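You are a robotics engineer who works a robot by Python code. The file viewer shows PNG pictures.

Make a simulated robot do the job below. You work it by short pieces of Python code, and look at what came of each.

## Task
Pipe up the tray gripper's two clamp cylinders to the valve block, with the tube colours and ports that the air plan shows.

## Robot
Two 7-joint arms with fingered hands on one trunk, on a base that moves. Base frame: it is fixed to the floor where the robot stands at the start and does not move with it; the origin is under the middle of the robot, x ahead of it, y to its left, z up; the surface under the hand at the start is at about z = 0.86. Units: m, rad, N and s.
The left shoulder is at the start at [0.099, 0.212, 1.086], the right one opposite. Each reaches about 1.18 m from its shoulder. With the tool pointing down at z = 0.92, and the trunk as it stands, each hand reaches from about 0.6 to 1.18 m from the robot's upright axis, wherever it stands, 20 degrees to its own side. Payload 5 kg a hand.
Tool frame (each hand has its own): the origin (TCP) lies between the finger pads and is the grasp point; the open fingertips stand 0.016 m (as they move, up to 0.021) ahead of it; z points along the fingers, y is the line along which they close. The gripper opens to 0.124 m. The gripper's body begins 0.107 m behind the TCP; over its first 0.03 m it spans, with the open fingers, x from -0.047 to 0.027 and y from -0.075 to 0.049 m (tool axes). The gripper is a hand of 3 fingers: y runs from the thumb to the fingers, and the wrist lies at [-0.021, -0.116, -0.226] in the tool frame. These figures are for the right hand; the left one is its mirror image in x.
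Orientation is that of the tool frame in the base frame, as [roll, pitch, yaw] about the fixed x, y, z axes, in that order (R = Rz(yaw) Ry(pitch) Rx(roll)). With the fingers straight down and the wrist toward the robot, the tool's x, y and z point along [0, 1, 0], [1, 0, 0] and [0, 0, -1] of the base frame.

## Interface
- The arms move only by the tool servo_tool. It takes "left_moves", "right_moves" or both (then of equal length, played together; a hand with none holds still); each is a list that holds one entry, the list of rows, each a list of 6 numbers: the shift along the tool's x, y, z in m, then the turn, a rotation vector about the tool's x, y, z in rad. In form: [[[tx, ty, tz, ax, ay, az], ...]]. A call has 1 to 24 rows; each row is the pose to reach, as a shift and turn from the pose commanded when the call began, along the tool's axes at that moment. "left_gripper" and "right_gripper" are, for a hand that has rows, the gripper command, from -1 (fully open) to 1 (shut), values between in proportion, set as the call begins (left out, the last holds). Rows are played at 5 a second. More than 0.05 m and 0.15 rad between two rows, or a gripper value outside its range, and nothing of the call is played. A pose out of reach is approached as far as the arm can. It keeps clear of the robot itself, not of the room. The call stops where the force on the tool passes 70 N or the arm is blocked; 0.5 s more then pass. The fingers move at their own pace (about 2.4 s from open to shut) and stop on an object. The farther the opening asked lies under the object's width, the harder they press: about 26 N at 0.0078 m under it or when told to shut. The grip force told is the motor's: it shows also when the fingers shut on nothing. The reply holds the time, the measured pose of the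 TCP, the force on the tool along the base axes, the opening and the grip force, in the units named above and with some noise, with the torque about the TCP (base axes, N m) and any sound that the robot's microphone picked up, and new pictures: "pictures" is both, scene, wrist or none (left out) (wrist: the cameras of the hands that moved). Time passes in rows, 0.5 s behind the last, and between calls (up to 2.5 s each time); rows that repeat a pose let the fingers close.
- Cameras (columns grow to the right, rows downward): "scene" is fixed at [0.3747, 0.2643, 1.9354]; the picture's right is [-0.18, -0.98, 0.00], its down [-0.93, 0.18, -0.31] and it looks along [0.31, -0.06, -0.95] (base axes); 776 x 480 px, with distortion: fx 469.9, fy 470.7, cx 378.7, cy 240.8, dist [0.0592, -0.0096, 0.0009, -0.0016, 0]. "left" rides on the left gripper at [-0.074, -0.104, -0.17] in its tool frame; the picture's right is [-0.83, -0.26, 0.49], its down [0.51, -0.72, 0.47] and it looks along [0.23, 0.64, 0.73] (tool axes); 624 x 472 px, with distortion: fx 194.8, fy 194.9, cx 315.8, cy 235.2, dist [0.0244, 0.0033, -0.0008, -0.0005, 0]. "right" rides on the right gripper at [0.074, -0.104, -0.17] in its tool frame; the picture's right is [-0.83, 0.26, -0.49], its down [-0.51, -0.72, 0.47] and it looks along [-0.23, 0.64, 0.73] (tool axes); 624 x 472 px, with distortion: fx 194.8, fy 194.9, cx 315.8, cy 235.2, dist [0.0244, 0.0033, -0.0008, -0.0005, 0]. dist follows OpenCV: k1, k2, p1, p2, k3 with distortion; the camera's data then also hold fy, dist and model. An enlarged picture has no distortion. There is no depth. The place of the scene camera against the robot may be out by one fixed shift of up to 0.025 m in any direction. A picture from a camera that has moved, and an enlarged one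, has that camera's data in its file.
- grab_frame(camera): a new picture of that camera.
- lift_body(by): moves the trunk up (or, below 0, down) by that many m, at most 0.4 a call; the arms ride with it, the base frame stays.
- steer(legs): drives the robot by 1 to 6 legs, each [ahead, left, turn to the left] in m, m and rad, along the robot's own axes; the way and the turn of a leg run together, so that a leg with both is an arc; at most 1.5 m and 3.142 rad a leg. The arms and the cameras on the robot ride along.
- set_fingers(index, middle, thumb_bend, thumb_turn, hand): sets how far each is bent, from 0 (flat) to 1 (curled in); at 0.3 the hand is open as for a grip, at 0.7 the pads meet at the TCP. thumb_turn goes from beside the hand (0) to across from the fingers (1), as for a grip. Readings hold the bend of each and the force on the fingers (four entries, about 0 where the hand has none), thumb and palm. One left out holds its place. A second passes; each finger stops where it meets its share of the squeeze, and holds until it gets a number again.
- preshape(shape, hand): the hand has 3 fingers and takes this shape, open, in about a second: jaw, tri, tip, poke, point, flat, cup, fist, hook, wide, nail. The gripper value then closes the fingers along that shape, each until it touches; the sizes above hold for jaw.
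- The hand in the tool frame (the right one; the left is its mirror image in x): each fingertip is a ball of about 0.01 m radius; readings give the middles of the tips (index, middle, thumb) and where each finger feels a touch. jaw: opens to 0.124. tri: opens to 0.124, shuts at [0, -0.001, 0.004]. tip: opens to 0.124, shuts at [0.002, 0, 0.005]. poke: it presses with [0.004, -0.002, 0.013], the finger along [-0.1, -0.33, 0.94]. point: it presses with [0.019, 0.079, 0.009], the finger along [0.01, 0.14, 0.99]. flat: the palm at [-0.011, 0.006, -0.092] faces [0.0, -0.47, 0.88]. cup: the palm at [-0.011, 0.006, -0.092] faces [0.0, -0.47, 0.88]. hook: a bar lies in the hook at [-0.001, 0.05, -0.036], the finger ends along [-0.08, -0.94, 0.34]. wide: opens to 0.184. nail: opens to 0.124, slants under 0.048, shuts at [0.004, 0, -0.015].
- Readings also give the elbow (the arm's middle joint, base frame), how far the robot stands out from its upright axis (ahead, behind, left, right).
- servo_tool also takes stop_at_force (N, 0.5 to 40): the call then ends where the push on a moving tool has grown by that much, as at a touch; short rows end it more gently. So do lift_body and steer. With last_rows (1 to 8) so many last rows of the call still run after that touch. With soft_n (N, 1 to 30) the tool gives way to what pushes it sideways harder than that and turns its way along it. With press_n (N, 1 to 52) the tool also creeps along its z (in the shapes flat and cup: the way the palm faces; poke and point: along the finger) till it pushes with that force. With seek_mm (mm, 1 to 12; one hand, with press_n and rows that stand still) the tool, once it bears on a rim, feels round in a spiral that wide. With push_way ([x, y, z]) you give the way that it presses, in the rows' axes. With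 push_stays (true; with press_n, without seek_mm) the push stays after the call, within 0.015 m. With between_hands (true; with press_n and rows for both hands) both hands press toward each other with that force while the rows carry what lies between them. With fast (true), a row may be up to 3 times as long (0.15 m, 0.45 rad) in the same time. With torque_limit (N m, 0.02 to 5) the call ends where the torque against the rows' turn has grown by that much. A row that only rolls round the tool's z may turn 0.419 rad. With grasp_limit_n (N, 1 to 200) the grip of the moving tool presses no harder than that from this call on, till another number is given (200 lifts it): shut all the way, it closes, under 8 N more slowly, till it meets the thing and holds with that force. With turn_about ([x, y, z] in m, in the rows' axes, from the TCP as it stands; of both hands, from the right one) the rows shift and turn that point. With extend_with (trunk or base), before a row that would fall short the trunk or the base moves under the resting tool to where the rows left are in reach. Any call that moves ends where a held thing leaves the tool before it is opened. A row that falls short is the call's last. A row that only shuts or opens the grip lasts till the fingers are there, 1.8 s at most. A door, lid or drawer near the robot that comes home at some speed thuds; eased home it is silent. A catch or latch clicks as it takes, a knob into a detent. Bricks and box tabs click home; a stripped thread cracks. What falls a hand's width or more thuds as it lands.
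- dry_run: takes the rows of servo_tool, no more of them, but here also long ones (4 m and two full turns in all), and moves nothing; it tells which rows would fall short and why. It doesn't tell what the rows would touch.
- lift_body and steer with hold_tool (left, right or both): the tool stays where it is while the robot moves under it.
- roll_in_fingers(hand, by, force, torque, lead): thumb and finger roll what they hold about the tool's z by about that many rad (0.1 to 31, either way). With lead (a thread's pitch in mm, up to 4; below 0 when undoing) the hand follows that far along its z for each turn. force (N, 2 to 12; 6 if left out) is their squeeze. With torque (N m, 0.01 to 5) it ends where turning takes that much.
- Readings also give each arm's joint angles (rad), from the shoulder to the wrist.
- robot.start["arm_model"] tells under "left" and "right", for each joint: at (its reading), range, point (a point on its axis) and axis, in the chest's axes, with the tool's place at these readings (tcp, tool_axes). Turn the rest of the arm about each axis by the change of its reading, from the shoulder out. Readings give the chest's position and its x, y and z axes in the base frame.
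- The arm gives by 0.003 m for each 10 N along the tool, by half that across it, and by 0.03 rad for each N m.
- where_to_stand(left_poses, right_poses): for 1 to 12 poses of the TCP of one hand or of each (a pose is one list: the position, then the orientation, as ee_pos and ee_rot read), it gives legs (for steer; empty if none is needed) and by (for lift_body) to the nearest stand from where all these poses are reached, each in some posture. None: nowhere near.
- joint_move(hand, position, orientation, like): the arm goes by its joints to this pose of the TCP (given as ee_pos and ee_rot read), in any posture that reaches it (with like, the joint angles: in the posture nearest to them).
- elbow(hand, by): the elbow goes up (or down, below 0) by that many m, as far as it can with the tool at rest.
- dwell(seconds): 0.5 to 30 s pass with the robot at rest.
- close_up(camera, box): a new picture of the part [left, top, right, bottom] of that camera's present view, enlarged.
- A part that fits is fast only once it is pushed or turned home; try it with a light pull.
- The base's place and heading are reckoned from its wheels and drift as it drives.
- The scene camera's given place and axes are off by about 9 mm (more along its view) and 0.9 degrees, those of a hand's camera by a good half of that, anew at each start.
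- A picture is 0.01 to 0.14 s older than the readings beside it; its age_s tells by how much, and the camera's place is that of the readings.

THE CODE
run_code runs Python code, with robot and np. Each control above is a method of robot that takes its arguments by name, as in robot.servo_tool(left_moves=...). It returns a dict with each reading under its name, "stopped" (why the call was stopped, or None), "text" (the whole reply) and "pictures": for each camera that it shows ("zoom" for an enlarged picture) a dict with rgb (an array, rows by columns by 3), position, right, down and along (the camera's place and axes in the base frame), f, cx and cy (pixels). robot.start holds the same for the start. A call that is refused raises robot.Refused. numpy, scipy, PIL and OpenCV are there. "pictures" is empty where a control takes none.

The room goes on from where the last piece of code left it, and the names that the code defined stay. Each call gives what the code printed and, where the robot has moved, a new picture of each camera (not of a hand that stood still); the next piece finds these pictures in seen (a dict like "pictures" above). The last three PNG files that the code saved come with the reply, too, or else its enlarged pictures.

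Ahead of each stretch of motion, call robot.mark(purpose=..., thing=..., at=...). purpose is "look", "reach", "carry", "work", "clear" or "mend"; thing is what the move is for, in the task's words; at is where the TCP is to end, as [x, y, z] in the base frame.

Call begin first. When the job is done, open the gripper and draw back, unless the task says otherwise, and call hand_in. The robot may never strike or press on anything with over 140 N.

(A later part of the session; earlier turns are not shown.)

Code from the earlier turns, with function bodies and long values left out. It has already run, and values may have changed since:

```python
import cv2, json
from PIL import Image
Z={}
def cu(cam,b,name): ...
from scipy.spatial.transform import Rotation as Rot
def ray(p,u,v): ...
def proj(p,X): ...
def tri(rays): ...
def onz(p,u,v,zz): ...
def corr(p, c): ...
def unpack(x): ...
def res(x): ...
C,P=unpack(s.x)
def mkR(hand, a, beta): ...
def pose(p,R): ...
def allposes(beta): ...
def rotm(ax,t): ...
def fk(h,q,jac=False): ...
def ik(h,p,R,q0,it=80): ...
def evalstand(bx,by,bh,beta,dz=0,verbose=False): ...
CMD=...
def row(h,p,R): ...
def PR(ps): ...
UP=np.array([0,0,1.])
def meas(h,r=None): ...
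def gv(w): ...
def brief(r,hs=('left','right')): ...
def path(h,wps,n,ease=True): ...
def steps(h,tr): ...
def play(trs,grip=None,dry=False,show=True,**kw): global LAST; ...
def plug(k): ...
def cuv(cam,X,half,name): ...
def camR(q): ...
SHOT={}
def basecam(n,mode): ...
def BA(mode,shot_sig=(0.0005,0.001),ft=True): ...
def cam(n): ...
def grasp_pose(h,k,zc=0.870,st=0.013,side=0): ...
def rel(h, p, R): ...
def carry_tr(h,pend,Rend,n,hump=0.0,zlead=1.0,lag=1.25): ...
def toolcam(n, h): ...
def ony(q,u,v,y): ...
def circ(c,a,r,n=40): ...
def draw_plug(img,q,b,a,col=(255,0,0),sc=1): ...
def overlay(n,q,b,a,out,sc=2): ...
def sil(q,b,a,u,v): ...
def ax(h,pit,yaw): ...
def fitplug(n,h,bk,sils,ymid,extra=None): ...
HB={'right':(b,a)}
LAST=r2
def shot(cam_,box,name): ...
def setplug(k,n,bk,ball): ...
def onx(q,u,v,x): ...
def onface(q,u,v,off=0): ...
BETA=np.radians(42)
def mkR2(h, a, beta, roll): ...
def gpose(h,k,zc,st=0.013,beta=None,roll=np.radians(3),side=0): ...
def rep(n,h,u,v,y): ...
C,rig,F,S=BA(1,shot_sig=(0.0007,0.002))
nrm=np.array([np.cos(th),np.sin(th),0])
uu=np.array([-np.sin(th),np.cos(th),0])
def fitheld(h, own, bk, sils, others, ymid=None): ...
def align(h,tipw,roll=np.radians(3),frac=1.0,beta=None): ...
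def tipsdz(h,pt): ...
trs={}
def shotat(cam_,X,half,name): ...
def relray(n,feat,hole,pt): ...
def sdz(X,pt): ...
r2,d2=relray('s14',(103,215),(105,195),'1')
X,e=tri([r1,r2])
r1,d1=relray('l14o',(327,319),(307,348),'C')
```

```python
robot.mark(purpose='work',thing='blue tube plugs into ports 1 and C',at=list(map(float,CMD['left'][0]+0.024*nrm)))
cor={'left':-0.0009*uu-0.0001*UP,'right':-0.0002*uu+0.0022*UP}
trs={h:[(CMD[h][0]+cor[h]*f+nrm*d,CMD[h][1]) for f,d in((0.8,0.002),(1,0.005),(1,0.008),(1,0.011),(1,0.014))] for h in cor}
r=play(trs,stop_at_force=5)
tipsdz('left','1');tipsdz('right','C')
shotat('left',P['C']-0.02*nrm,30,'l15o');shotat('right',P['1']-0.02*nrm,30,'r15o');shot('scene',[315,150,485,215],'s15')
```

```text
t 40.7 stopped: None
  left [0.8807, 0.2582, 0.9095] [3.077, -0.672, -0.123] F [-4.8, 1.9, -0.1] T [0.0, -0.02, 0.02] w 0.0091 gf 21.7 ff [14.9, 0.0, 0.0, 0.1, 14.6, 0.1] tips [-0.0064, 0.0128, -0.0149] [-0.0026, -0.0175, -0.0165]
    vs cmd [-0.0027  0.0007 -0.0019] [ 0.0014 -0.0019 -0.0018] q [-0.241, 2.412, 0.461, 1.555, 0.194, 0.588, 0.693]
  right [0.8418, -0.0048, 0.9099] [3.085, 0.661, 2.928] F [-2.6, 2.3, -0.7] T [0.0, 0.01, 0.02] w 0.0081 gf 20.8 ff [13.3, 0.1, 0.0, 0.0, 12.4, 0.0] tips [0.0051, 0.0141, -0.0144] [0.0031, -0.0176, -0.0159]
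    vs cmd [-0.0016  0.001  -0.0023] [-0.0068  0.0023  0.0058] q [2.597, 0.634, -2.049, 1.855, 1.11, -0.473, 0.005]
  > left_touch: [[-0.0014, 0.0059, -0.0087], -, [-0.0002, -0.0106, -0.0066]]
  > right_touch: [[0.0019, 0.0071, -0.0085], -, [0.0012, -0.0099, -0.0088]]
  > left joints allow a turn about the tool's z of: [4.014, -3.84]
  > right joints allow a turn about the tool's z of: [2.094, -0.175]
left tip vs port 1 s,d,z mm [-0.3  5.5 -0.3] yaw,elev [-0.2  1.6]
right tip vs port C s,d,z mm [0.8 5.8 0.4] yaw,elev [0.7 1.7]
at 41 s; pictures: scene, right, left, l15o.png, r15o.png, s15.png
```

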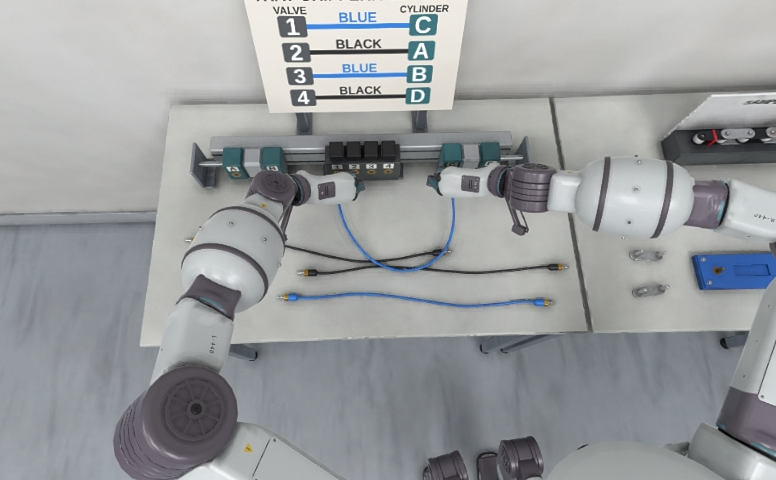

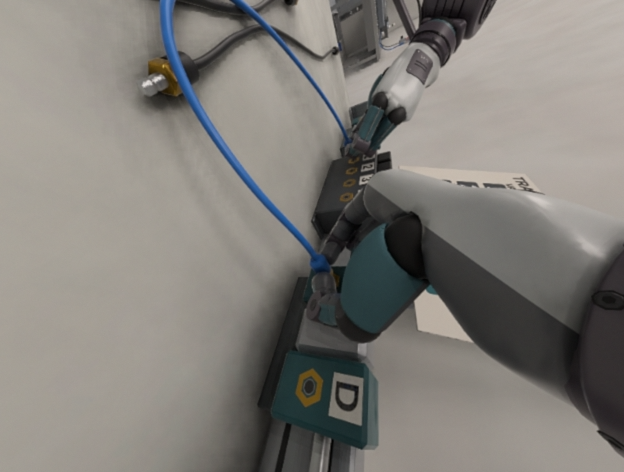

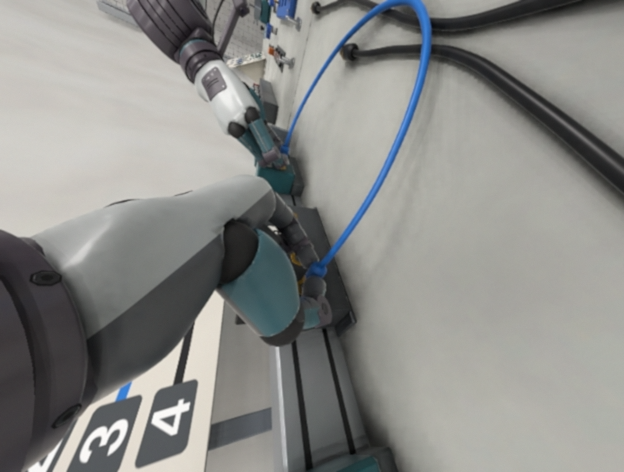

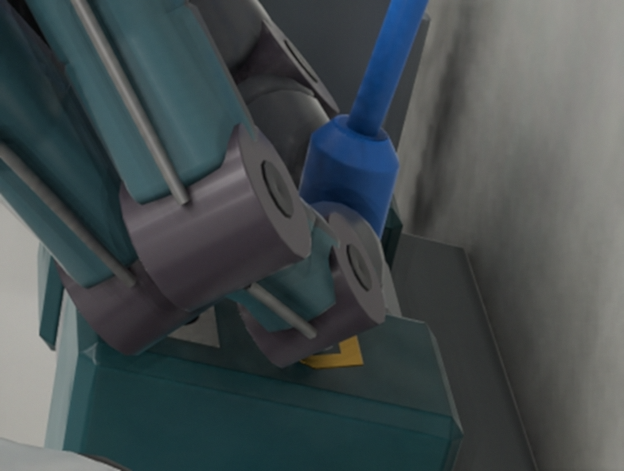

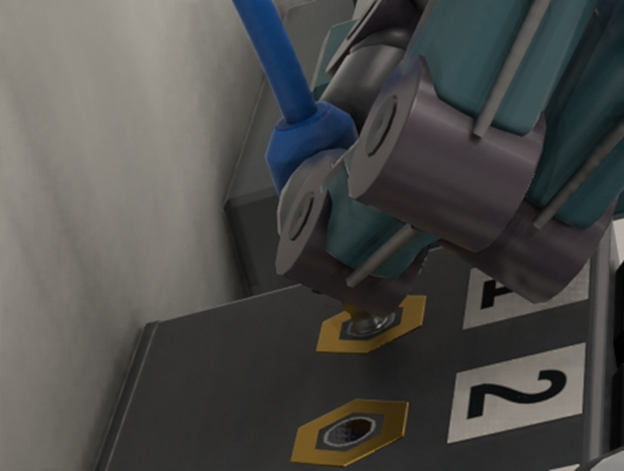

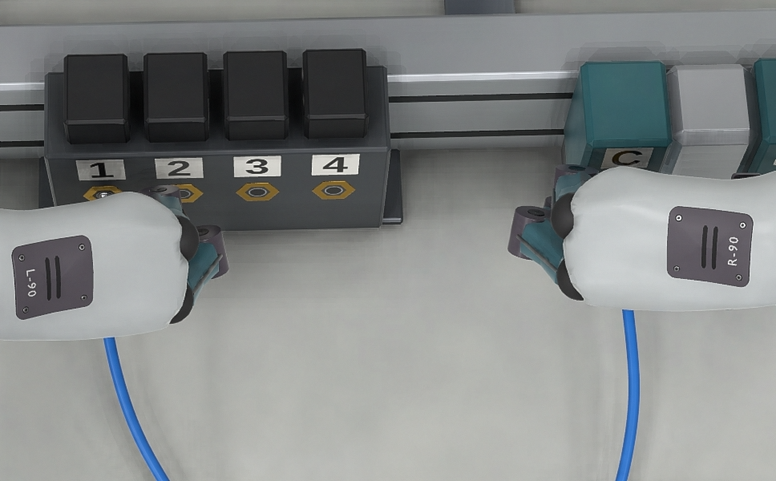

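```python
trs={h:[(CMD[h][0]+nrm*d,CMD[h][1]) for d in(0.003,0.006,0.009,0.0115,0.0135,0.015)] for h in CMD}
r=play(trs,stop_at_force=16)
tipsdz('left','1');tipsdz('right','C')
shot('left',[275,240,355,300],'l16p');shot('right',[280,240,360,300],'r16p');shotat('right',P['1']-0.02*nrm,30,'r16o')
```

```text
t 43.1 stopped: None
  left [0.8947, 0.2565, 0.9117] [3.076, -0.676, -0.119] F [-4.2, 3.6, 3.9] T [-0.06, 0.09, 0.33] w 0.0088 gf 25.2 ff [22.9, 0.0, 0.0, 0.0, 24.6, 0.1] tips [-0.0139, 0.0109, -0.0148] [-0.0048, -0.0185, -0.0161]
    vs cmd [-0.0035  0.0015  0.0003] [ 0.0001 -0.0057  0.0016] q [-0.265, 2.431, 0.475, 1.513, 0.204, 0.604, 0.698]
  right [0.8519, -0.0056, 0.9121] [3.085, 0.662, 2.923] F [-14.3, 2.6, -3.5] T [-0.02, -0.09, 0.03] w 0.0084 gf 26.1 ff [25.4, 0.0, 0.0, 0.0, 25.6, 0.0] tips [0.0054, 0.0128, -0.0152] [0.0066, -0.0177, -0.0151]
    vs cmd [-0.0063  0.0027 -0.0001] [-0.007   0.0014  0.0008] q [2.595, 0.623, -2.054, 1.824, 1.145, -0.461, -0.026]
  > left_touch: [[-0.0127, 0.0049, -0.0127], -, [-0.0034, -0.0103, -0.007]]
  > right_touch: [[0.0015, 0.0059, -0.0079], -, [0.004, -0.01, -0.0077]]
  > left joints allow a turn about the tool's z of: [4.014, -3.84]
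  > right joints allow a turn about the tool's z of: [2.793, 0.0]
left tip vs port 1 s,d,z mm [ 0.4 19.5  2. ] yaw,elev [0.  1.8]
right tip vs port C s,d,z mm [ 1.6 15.9  2.7] yaw,elev [0.4 1.7]
at 44 s; pictures: scene, right, left, l16p.png, r16p.png, r16o.png
```

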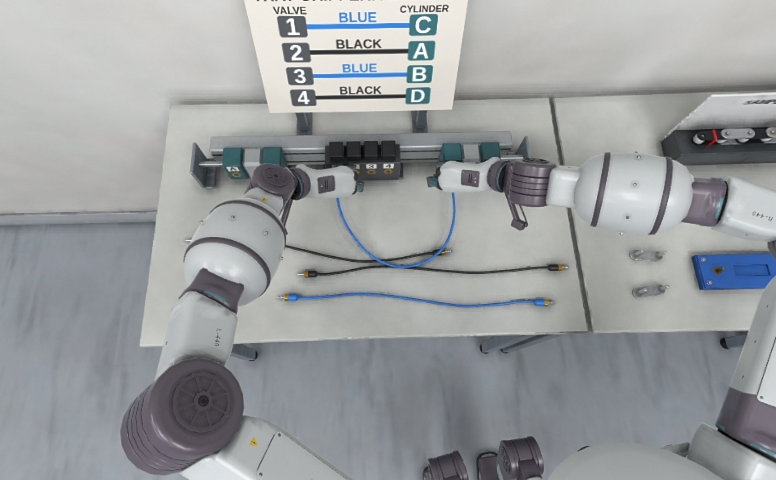

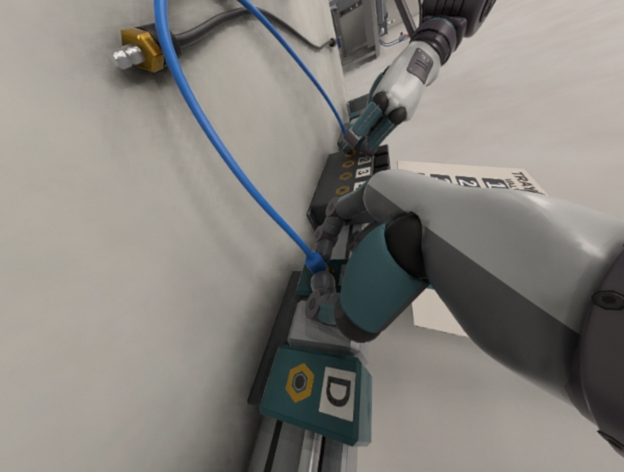

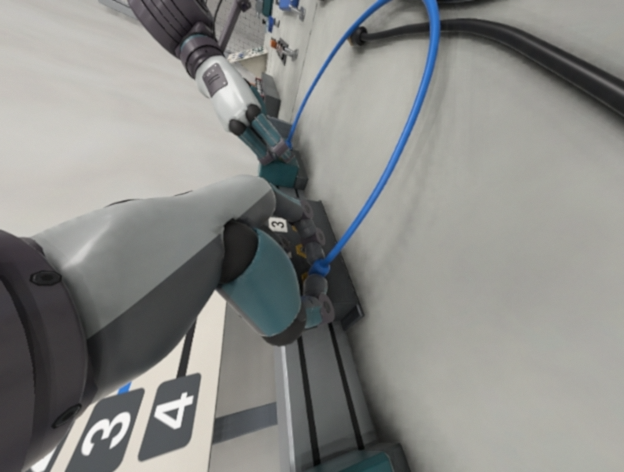

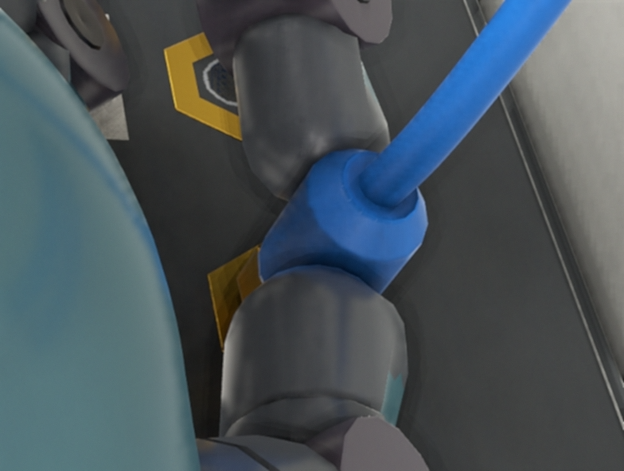

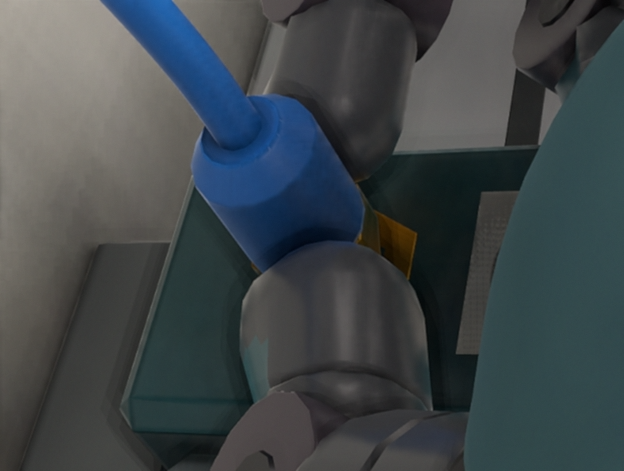

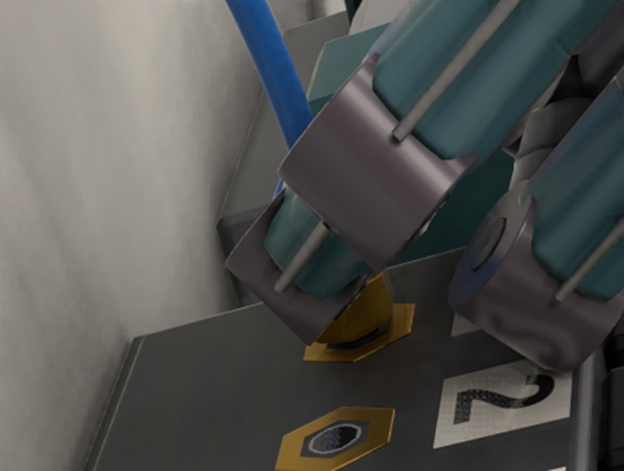

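```python
def depth(n,pt,u,v,ref=None):
    q=cam(n);d=np.zeros(2)
    if ref: d=proj(q,P[ref[0]])[0]-np.array(ref[1:])
    o,dr=ray(q,u+d[0],v+d[1]);t=np.linalg.lstsq(np.stack([nrm,-dr],1),o-P[pt],rcond=None)[0]
    X=P[pt]+t[0]*nrm;print(n,'bk d mm',round(t[0]*1000,1),'-> nipple in',round(47.2+t[0]*1000,1),'miss mm',round(1000*np.linalg.norm(np.cross(X-o,dr)),1),'shift',d.round(1))
depth('l16p','1',383,187);depth('l16p','1',383,187,('2',232,82));depth('r16p','C',233,127)
shotat('left',P['C']-0.02*nrm,30,'l16o');shot('right',[250,330,370,420],'r16D');shot('right',[305,120,385,200],'r16o2')
```

```text
l16p bk d mm -31.1 -> nipple in 16.1 miss mm 2.8 shift [0. 0.]
l16p bk d mm -30.7 -> nipple in 16.5 miss mm 2.7 shift [-2.2  0.9]
r16p bk d mm -36.9 -> nipple in 10.3 miss mm 1.3 shift [0. 0.]
at 44 s; pictures: l16o.png, r16D.png, r16o2.png
```

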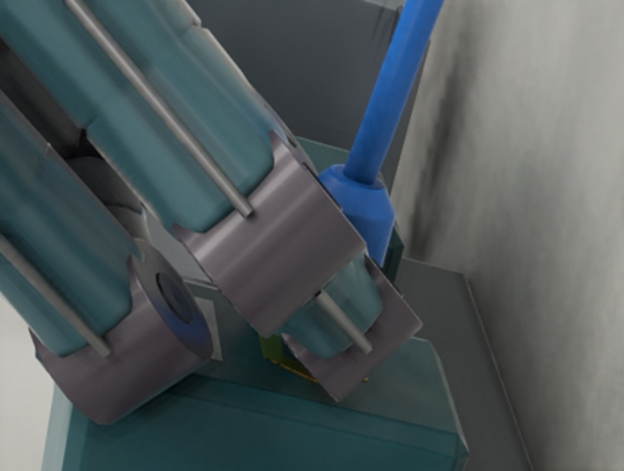

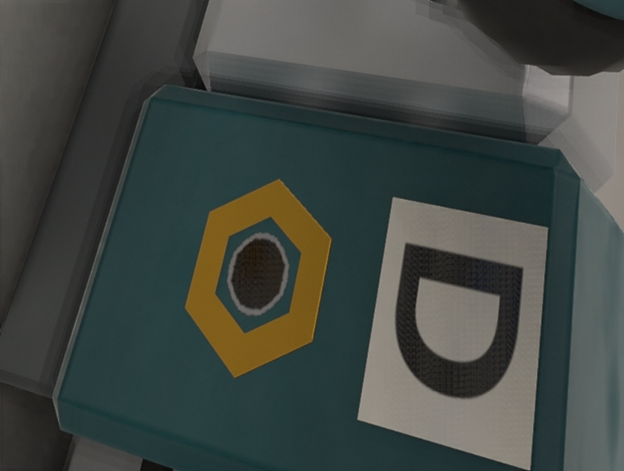

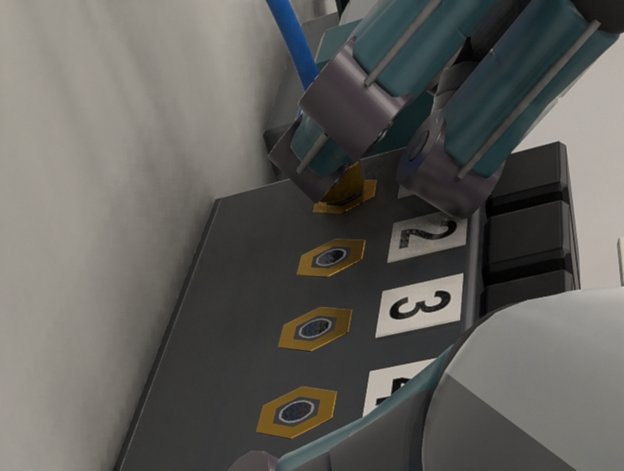

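```python
def ov_port(n,pt,din,ref,out,sc=2,crop=None):
    q=dict(cam(n));d=proj(q,P[ref[0]])[0]-np.array(ref[1:]);q['cx']-=d[0];q['cy']-=d[1]
    img=cv2.resize(np.ascontiguousarray(Z[n]['rgb']),None,fx=sc,fy=sc,interpolation=cv2.INTER_CUBIC)
    img=np.clip(img.astype(float)*1.4,0,255).astype(np.uint8)
    draw_plug(img,q,P[pt]+(din-0.0472)*nrm,nrm,sc=sc)
    if crop:img=img[crop[1]*sc:crop[3]*sc,crop[0]*sc:crop[2]*sc]
    Image.fromarray(img).save(out)
ov_port('r16o','1',0.015,('2',336,437),'o1.png',sc=3,crop=(200,100,500,400))
ov_port('l16p','1',0.015,('2',232,82),'o2.png',sc=3,crop=(170,80,470,380))
q=cam('r16D');print(proj(q,P['D']))
Image.fromarray(np.clip(cv2.resize(np.ascontiguousarray(Z['r16o']['rgb'][240:400,270:450]),None,fx=5,fy=5,interpolation=cv2.INTER_CUBIC)*1.6,0,255).astype(np.uint8)).save('o3.png')
print(LAST['text'])
```

```text
[[264.6007 291.1514]]
time_s: 43.1
left_ee_pos: [0.8947, 0.2565, 0.9117]
left_ee_rot: [3.076, -0.676, -0.119]
left_ft_force: [-4.2, 3.6, 3.9]
left_ft_torque: [-0.06, 0.09, 0.33]
left_grip_width: 0.0088
left_gripper_force: 25.2
left_shape: nail
left_bend: [0.75, 1.0, 0.5, 1.0]
left_finger forces: [22.9, 0.0, 0.0, 0.0, 24.6, 0.1]
left_fingertips: [[-0.0139, 0.0109, -0.0148], [0.0126, -0.0031, -0.0717], [-0.0048, -0.0185, -0.0161]]
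left_touch: [[-0.0127, 0.0049, -0.0127], -, [-0.0034, -0.0103, -0.007]]
left_joint angles: [-0.265, 2.431, 0.475, 1.513, 0.204, 0.604, 0.698]
left_elbow: [0.4098, 0.5105, 1.2884]
right_ee_pos: [0.8519, -0.0056, 0.9121]
right_ee_rot: [3.085, 0.662, 2.923]
right_ft_force: [-14.3, 2.6, -3.5]
right_ft_torque: [-0.02, -0.09, 0.03]
right_grip_width: 0.0084
right_gripper_force: 26.1
right_shape: nail
right_bend: [0.74, 1.0, 0.5, 1.0]
right_finger forces: [25.4, 0.0, 0.0, 0.0, 25.6, 0.0]
right_fingertips: [[0.0054, 0.0128, -0.0152], [-0.0131, -0.0023, -0.0709], [0.0066, -0.0177, -0.0151]]
right_touch: [[0.0015, 0.0059, -0.0079], -, [0.004, -0.01, -0.0077]]
right_joint angles: [2.595, 0.623, -2.054, 1.824, 1.145, -0.461, -0.026]
right_elbow: [0.4834, -0.4662, 1.2203]
left joints allow a turn about the tool's z of: [4.014, -3.84]
right joints allow a turn about the tool's z of: [2.793, 0.0]
trunk travel left (down, up): [-0.272, 0.292]
robot x, y, heading: [-0.001, -0.0021, -0.003]
stands out: [0.907, 0.299, 0.605, 0.555]
chest position: [0.0816, 0.0005, 1.0939]
chest axes: [[0.8062, -0.0005, -0.5916], [0.0001, 1.0, -0.0007], [0.5916, 0.0005, 0.8062]]
at 44 s; pictures: o1.png, o2.png, o3.png
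```

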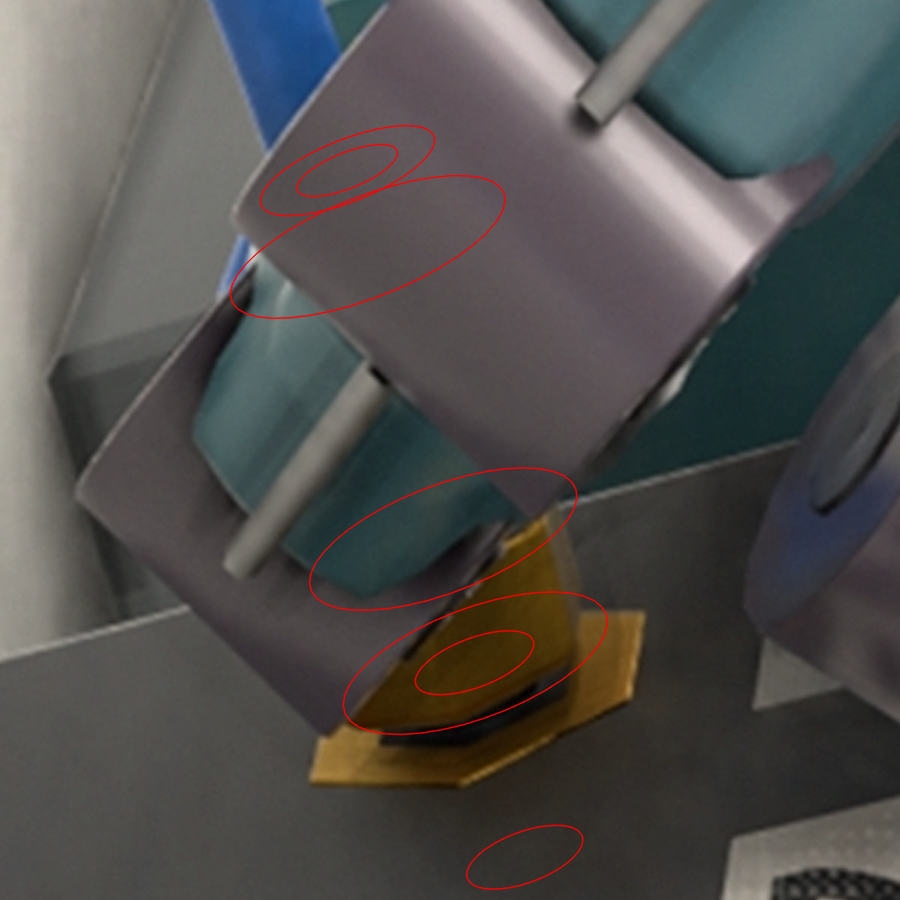

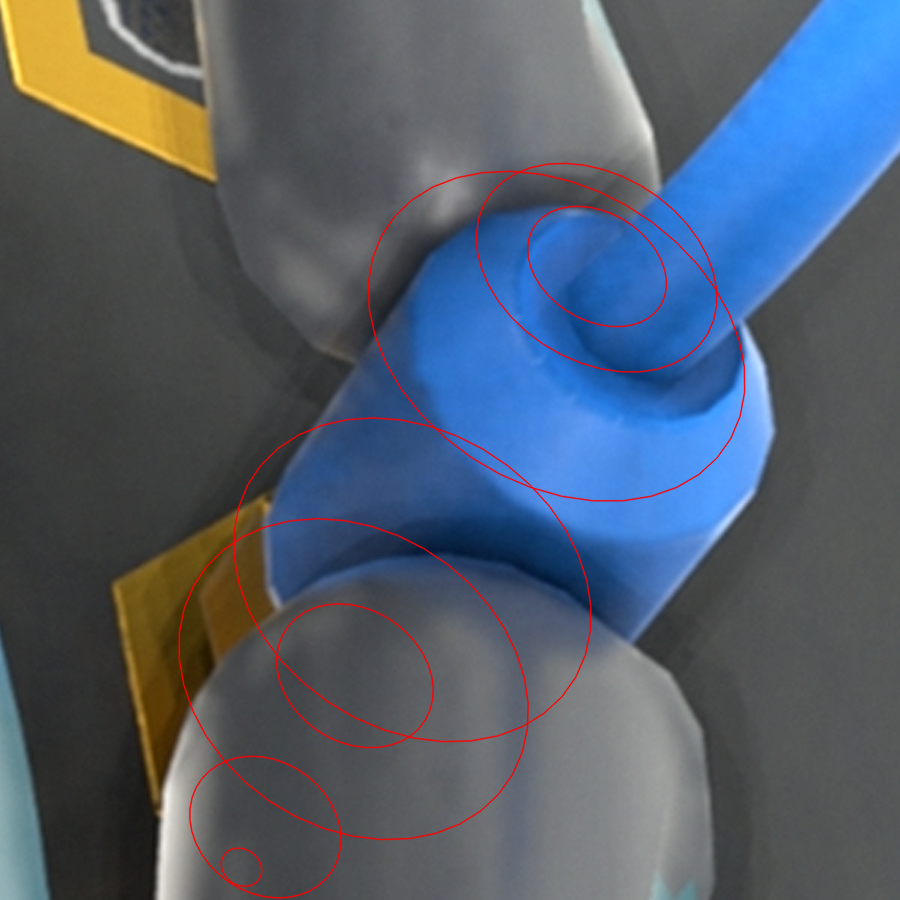

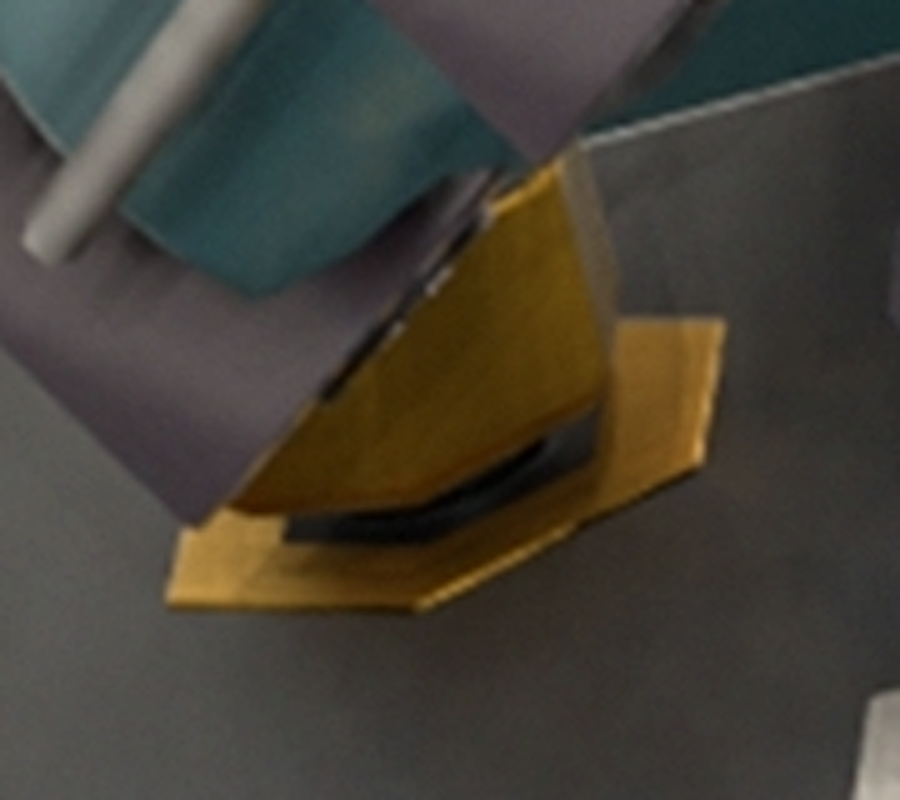

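```python
r=robot.dwell(seconds=0.5);LAST=r;brief(r)
depth('r16p','C',233,127,None)
for h,pt in(('left','1'),('right','C')):
    p,R=meas(h);print(h,[sdz(p+R@np.array(t),pt) for t in r[h+'_fingertips']])
```

```text
t 44.4 stopped: None
  left [0.8944, 0.2564, 0.9116] [3.077, -0.676, -0.114] F [-8.0, 4.4, 3.0] T [0.02, 0.01, 0.2] w 0.0082 gf 25.8 ff [24.4, 0.0, 0.0, 0.1, 26.3, 0.0] tips [-0.0123, 0.012, -0.0149] [-0.0041, -0.0175, -0.0158]
    vs cmd [-0.0038  0.0014  0.0002] [ 0.0009 -0.0058  0.0072] q [-0.264, 2.431, 0.473, 1.515, 0.204, 0.599, 0.702]
  right [0.8543, -0.0084, 0.9126] [3.083, 0.671, 2.92] F [-10.9, 0.8, -0.9] T [-0.09, -0.24, -0.12] w 0.0073 gf 26.4 ff [21.8, 6.0, 0.0, 0.1, 23.6, 0.1] tips [0.0137, 0.0122, -0.0142] [0.0042, -0.0165, -0.0164]
    vs cmd [-0.0039 -0.0001  0.0004] [-0.0074 -0.0078 -0.001 ] q [2.594, 0.625, -2.053, 1.824, 1.129, -0.466, -0.019]
  > left_mean force: [-4.03, 4.45, 4.13]
  > left_touch: [[-0.01, 0.0051, -0.0113], -, [-0.0028, -0.01, -0.0066]]
  > right_mean force: [-11.08, 1.35, -0.77]
  > right_touch: [[0.0107, 0.0063, -0.0098], [-0.0232, 0.0226, -0.0326], [0.0056, -0.0106, -0.0073]]
r16p bk d mm -36.9 -> nipple in 10.3 miss mm 1.3 shift [0. 0.]
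left [array([-14.4, -21.1,   0.9]), array([  3.5, -37.6,  60. ]), array([ 15.4, -15.7,   5.3])]
right [array([ 12.3, -17.1,   0.6]), array([ -4.8, -31.8,  60.9]), array([-16.9, -11.6,   6.9])]
at 45 s; pictures: scene
```

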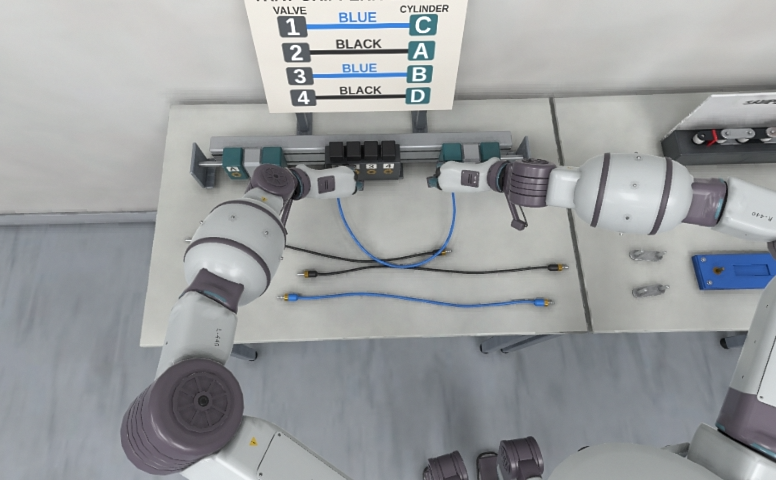

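```python
shot('right',[280,240,360,300],'r17p');shotat('left',P['C']-0.02*nrm,30,'l17o');shot('left',[275,240,355,300],'l17p')
```

```text
at 45 s; pictures: r17p.png, l17o.png, l17p.png
```

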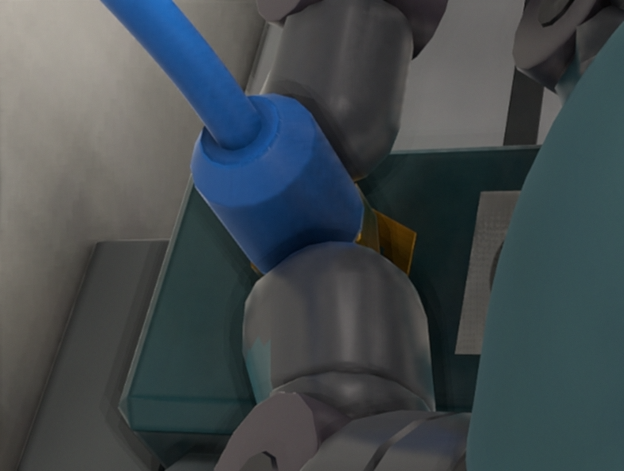

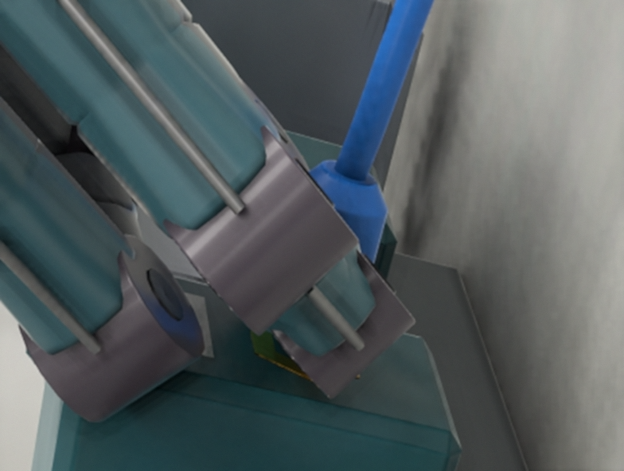

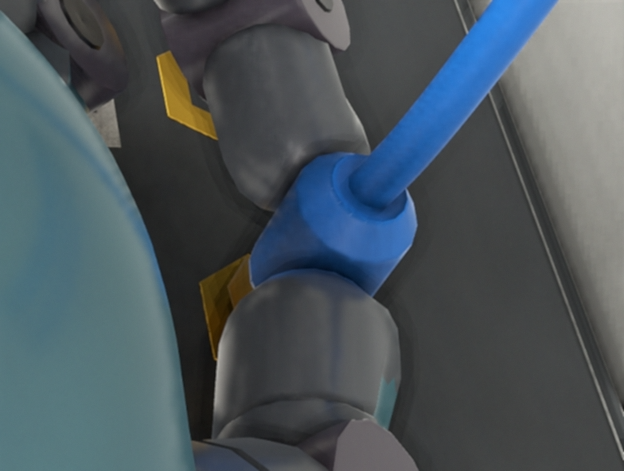

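```python
print(Z['r16p']['position'],Z['r17p']['position'],basecam('r16p',1)['position'],basecam('r17p',1)['position'])
SHOT['r16D']=SHOT['r17p']
print(proj(cam('r16D'),P['D']),'seen (258,273)')
depth('r17p','C',233,127);depth('l17p','1',374,189)
depth('l17o','C',351,173)
hexp=lambda pt:[P[pt]+0.0116*(np.cos(t)*uu+np.sin(t)*UP) for t in np.radians(np.arange(0,360,60))]
print(proj(cam('r17p'),np.array(hexp('C'))).round(0).tolist());print(proj(cam('l17p'),np.array(hexp('1'))).round(0).tolist());print(proj(cam('l17o'),np.array(hexp('C'))).round(0).tolist())
ov_port('r17p','C',0.015,('C',*proj(cam('r17p'),P['C'])[0]),'o1.png',sc=2)
```

```text
[ 0.6747 -0.0831  0.9949] [ 0.6739 -0.0827  0.9959] [ 0.6721 -0.0806  0.9964] [ 0.6736 -0.083   0.9953]
[[259.0394 266.4602]] seen (258,273)
r17p bk d mm -32.2 -> nipple in 15.0 miss mm 2.6 shift [0. 0.]
l17p bk d mm -30.6 -> nipple in 16.6 miss mm 1.9 shift [0. 0.]
l17o bk d mm -31.8 -> nipple in 15.4 miss mm 0.0 shift [0. 0.]
[[357.0, 191.0], [419.0, 226.0], [405.0, 303.0], [323.0, 342.0], [262.0, 302.0], [281.0, 228.0]]
[[298.0, 393.0], [218.0, 354.0], [203.0, 277.0], [264.0, 242.0], [339.0, 277.0], [358.0, 351.0]]
[[316.0, 370.0], [259.0, 343.0], [254.0, 313.0], [303.0, 312.0], [358.0, 338.0], [365.0, 368.0]]
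at 45 s; pictures: o1.png
```

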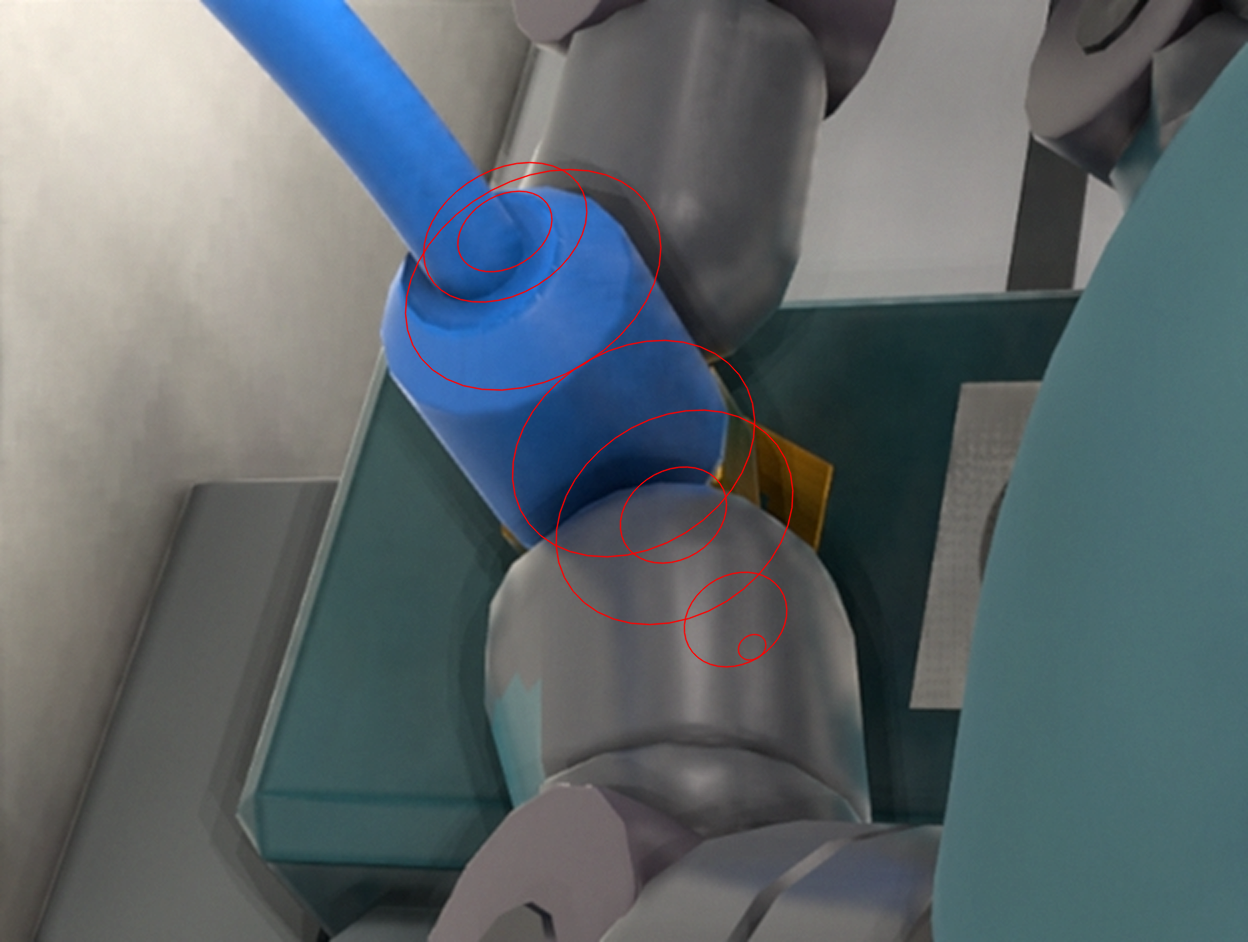

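```python
h='left'
trs={h:[(CMD[h][0]+nrm*d+0.0007*uu+0.0012*UP,CMD[h][1]) for d in(0.001,0.002,0.003,0.004,0.004,0.004)]}
r=play(trs,stop_at_force=18)
p,R=meas(h);print(h,[sdz(p+R@np.array(t),'1') for t in r[h+'_fingertips']])
shot('left',[275,240,355,300],'l18p');shotat('right',P['1']-0.015*nrm,22,'r18o')
```

```text
t 45.9 stopped: None
  left [0.8949, 0.2566, 0.9104] [3.078, -0.669, -0.126] F [-15.4, 2.5, 0.5] T [0.05, 0.02, 0.0] w 0.0071 gf 26.2 ff [41.2, 0.0, 0.1, 0.0, 26.0, 0.0] tips [-0.009, 0.0121, -0.0142] [-0.0041, -0.0175, -0.0158]
    vs cmd [-0.0073  0.0016 -0.0022] [ 0.0025  0.001  -0.0041] q [-0.267, 2.435, 0.475, 1.506, 0.202, 0.613, 0.7]
  > left_mean force: [-15.52, 2.83, -0.82]
  > left_touch: [[-0.0044, 0.0062, -0.0079], -, [-0.0003, -0.0102, -0.0062]]
  > right_mean force: [-8.92, 2.35, -0.72]
  > right_touch: [[0.0047, 0.0066, -0.0083], -, [0.0033, -0.0091, -0.007]]
  > left joints allow a turn about the tool's z of: [4.014, -3.84]
left [array([-13.9, -17.8,   1.4]), array([  4.1, -36.6,  59. ]), array([ 15.8, -15. ,   4.2])]
at 46 s; pictures: scene, l18p.png, r18o.png
```

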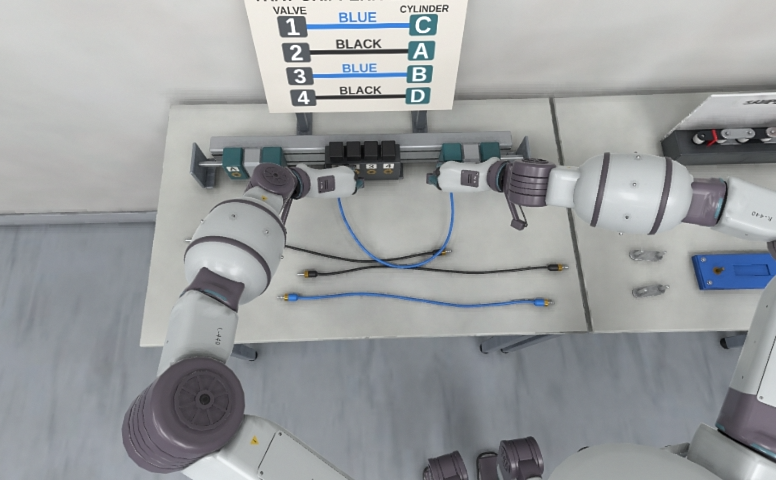

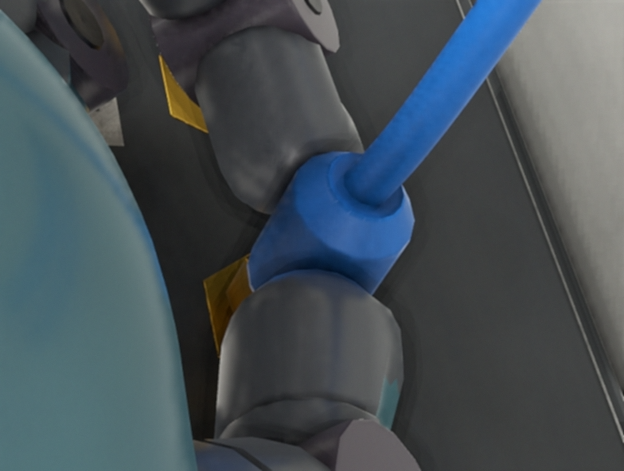

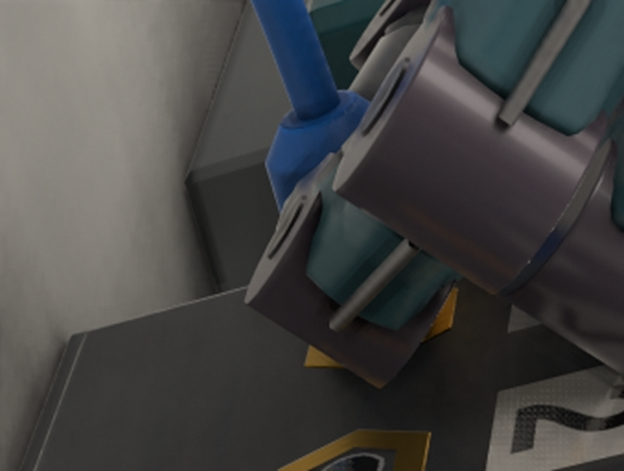

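```python
bk={'left':0.0102,'right':0.0072}
trs={h:[(CMD[h][0]-nrm*bk[h]*f,CMD[h][1]) for f in(0.4,0.75,1,1,1)] for h in bk}
r=play(trs)
for h,pt in(('left','1'),('right','C')):
    p,R=meas(h);print(h,[sdz(p+R@np.array(t),pt) for t in r[h+'_fingertips']])
shot('left',[275,240,355,300],'l19p');shot('right',[280,240,360,300],'r19p')
```

```text
t 47.0 stopped: None
  left [0.8939, 0.2572, 0.91] [3.078, -0.671, -0.124] F [6.2, -0.5, 2.2] T [-0.02, 0.09, 0.04] w 0.0063 gf 25.3 ff [25.1, 0.0, 0.0, 0.1, 21.5, 0.0] tips [-0.009, 0.0121, -0.0142] [-0.0041, -0.0175, -0.0158]
    vs cmd [ 0.0017  0.0005 -0.0026] [ 0.0023 -0.001  -0.0021] q [-0.253, 2.428, 0.469, 1.522, 0.201, 0.604, 0.698]
  right [0.8535, -0.0072, 0.9117] [3.085, 0.666, 2.925] F [5.4, 3.6, 2.5] T [-0.01, 0.05, 0.08] w 0.0069 gf 26.3 ff [26.0, 0.0, 0.1, 0.0, 21.2, 0.0] tips [0.0043, 0.0146, -0.0142] [0.0037, -0.0165, -0.0149]
    vs cmd [ 0.0024 -0.0001 -0.0005] [-0.0079 -0.0026  0.0028] q [2.609, 0.621, -2.066, 1.831, 1.138, -0.456, -0.014]
  > left_mean force: [5.73, -0.5, 2.22]
  > left_touch: [[-0.0054, 0.0062, -0.0092], -, [-0.0003, -0.01, -0.007]]
  > right_mean force: [3.96, 5.07, 1.66]
  > right_touch: [[0.0018, 0.0069, -0.0073], -, [0.0031, -0.0104, -0.008]]
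  > left joints allow a turn about the tool's z of: [4.014, -3.84]
  > right joints allow a turn about the tool's z of: [2.094, 0.0]
left [array([-13.5, -18.8,   0.9]), array([  4.5, -37.8,  58.6]), array([ 16.2, -16.1,   3.8])]
right [array([ 15.3, -10.7,   5.7]), array([ -3.8, -32.4,  60.2]), array([-15.8, -11.1,   5.2])]
at 47 s; pictures: scene, l19p.png, r19p.png
```

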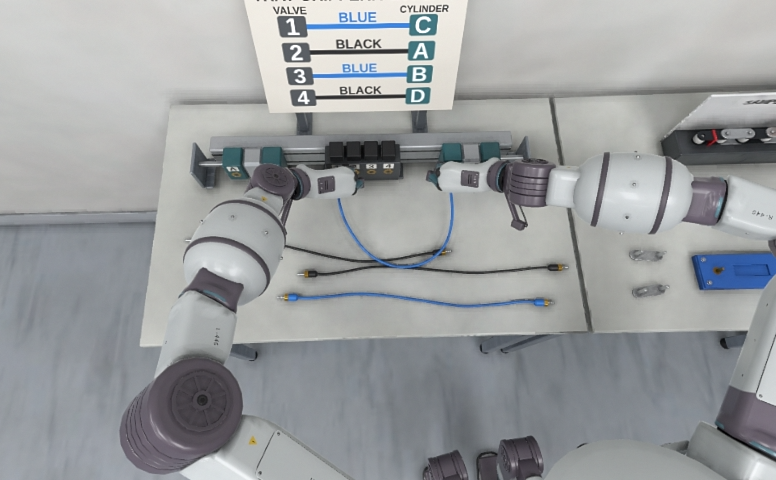

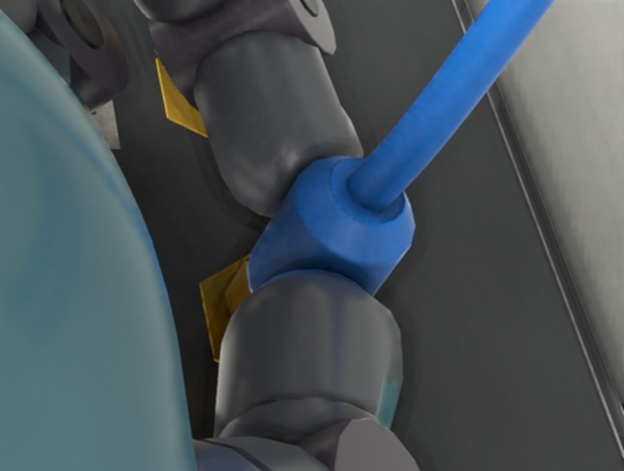

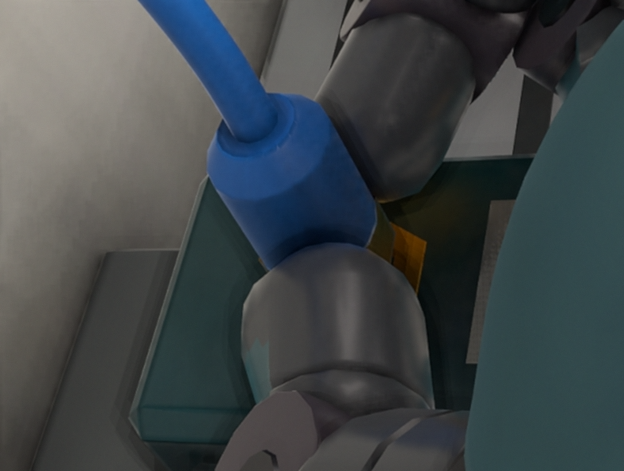

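```python
dd={'left':-0.002*nrm+0.0004*UP,'right':-0.003*nrm+0.001*uu+0.0003*UP}
trs={h:[(CMD[h][0]+dd[h]*f,CMD[h][1]) for f in(1,1,1,1)] for h in dd}
r=play(trs)
for h,pt in(('left','1'),('right','C')):
    p,R=meas(h);print(h,[sdz(p+R@np.array(t),pt) for t in r[h+'_fingertips']])
shot('left',[275,240,355,300],'l20p');shot('right',[280,240,360,300],'r20p')
```

```text
t 48.0 stopped: None
  left [0.8934, 0.2577, 0.91] [3.08, -0.67, -0.124] F [7.5, -0.5, 2.8] T [-0.01, 0.09, 0.06] w 0.0057 gf 26.4 ff [22.0, 0.0, 0.0, 0.0, 21.0, 0.0] tips [-0.0083, 0.0132, -0.0147] [-0.0039, -0.018, -0.0155]
    vs cmd [ 0.0032  0.0007 -0.003 ] [ 0.0039 -0.0002 -0.0009] q [-0.251, 2.426, 0.468, 1.525, 0.201, 0.602, 0.698]
  right [0.8526, -0.0069, 0.9117] [3.082, 0.664, 2.919] F [9.3, 0.2, 3.6] T [0.01, 0.07, 0.06] w 0.0067 gf 26.3 ff [22.7, 0.0, 0.0, 0.0, 21.0, 0.0] tips [0.0062, 0.0139, -0.0147] [0.0037, -0.0165, -0.0149]
    vs cmd [ 0.0043 -0.0013 -0.0008] [-0.0051 -0.0011 -0.0013] q [2.609, 0.623, -2.063, 1.834, 1.129, -0.461, -0.007]
  > left_mean force: [8.48, -1.05, 2.15]
  > left_touch: [[-0.0062, 0.0055, -0.0096], -, [0.0006, -0.0096, -0.0057]]
  > right_mean force: [9.45, 0.3, 3.41]
  > right_touch: [[0.0025, 0.0067, -0.0069], -, [0.0025, -0.0103, -0.0078]]
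  > left joints allow a turn about the tool's z of: [4.014, -3.84]
  > right joints allow a turn about the tool's z of: [2.094, -0.175]
left [array([-14.2, -19.2,   1.8]), array([  4.7, -38.3,  58.6]), array([ 17.1, -16.4,   3.7])]
right [array([ 14.8, -13.4,   4.9]), array([ -3.6, -33.2,  60.2]), array([-15.7, -12.1,   5.2])]
at 48 s; pictures: scene, l20p.png, r20p.png
```

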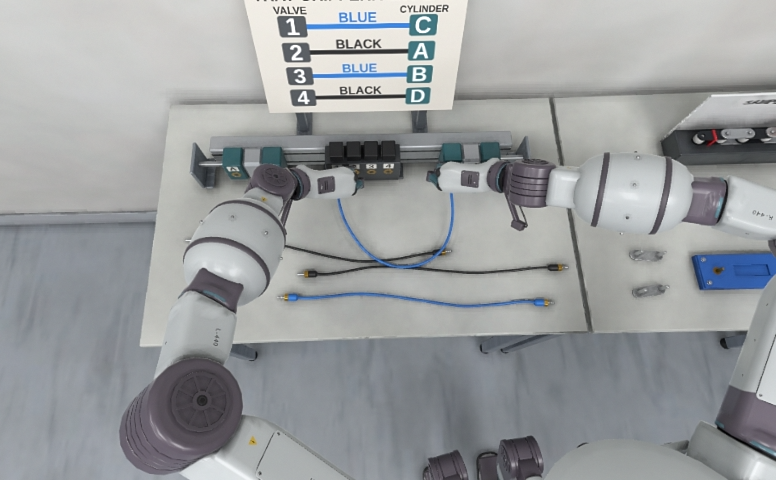

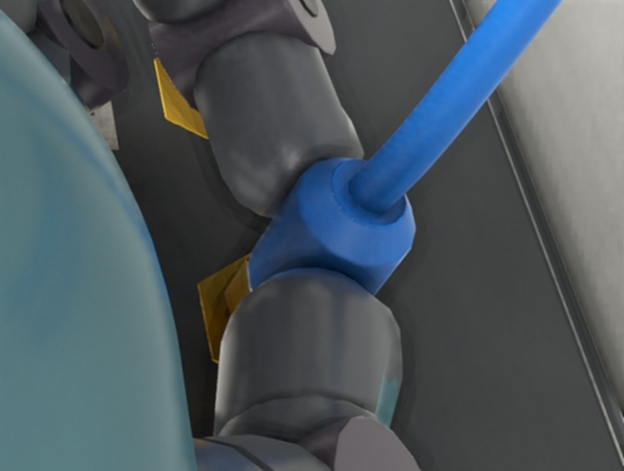

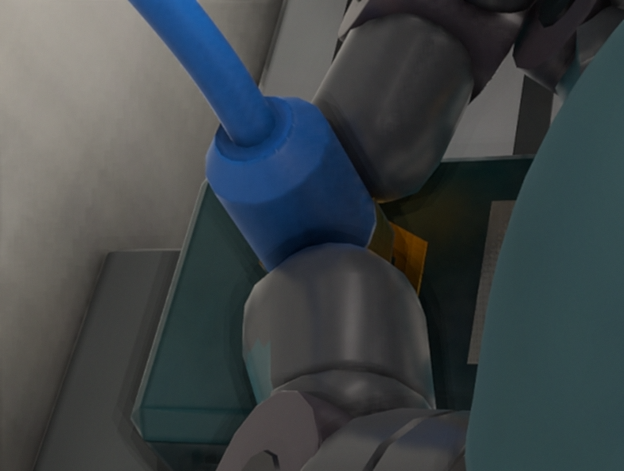

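```python
shot('scene',[380,215,480,277],'s20R');shot('scene',[275,195,475,320],'s20')
shot('right',[70,0,270,150],'r20T2')
def sd(X):t=X-rig[:3];return np.round([t@uu,t@nrm,X[2]],4)
```

```text
at 48 s; pictures: s20R.png, s20.png, r20T2.png
```

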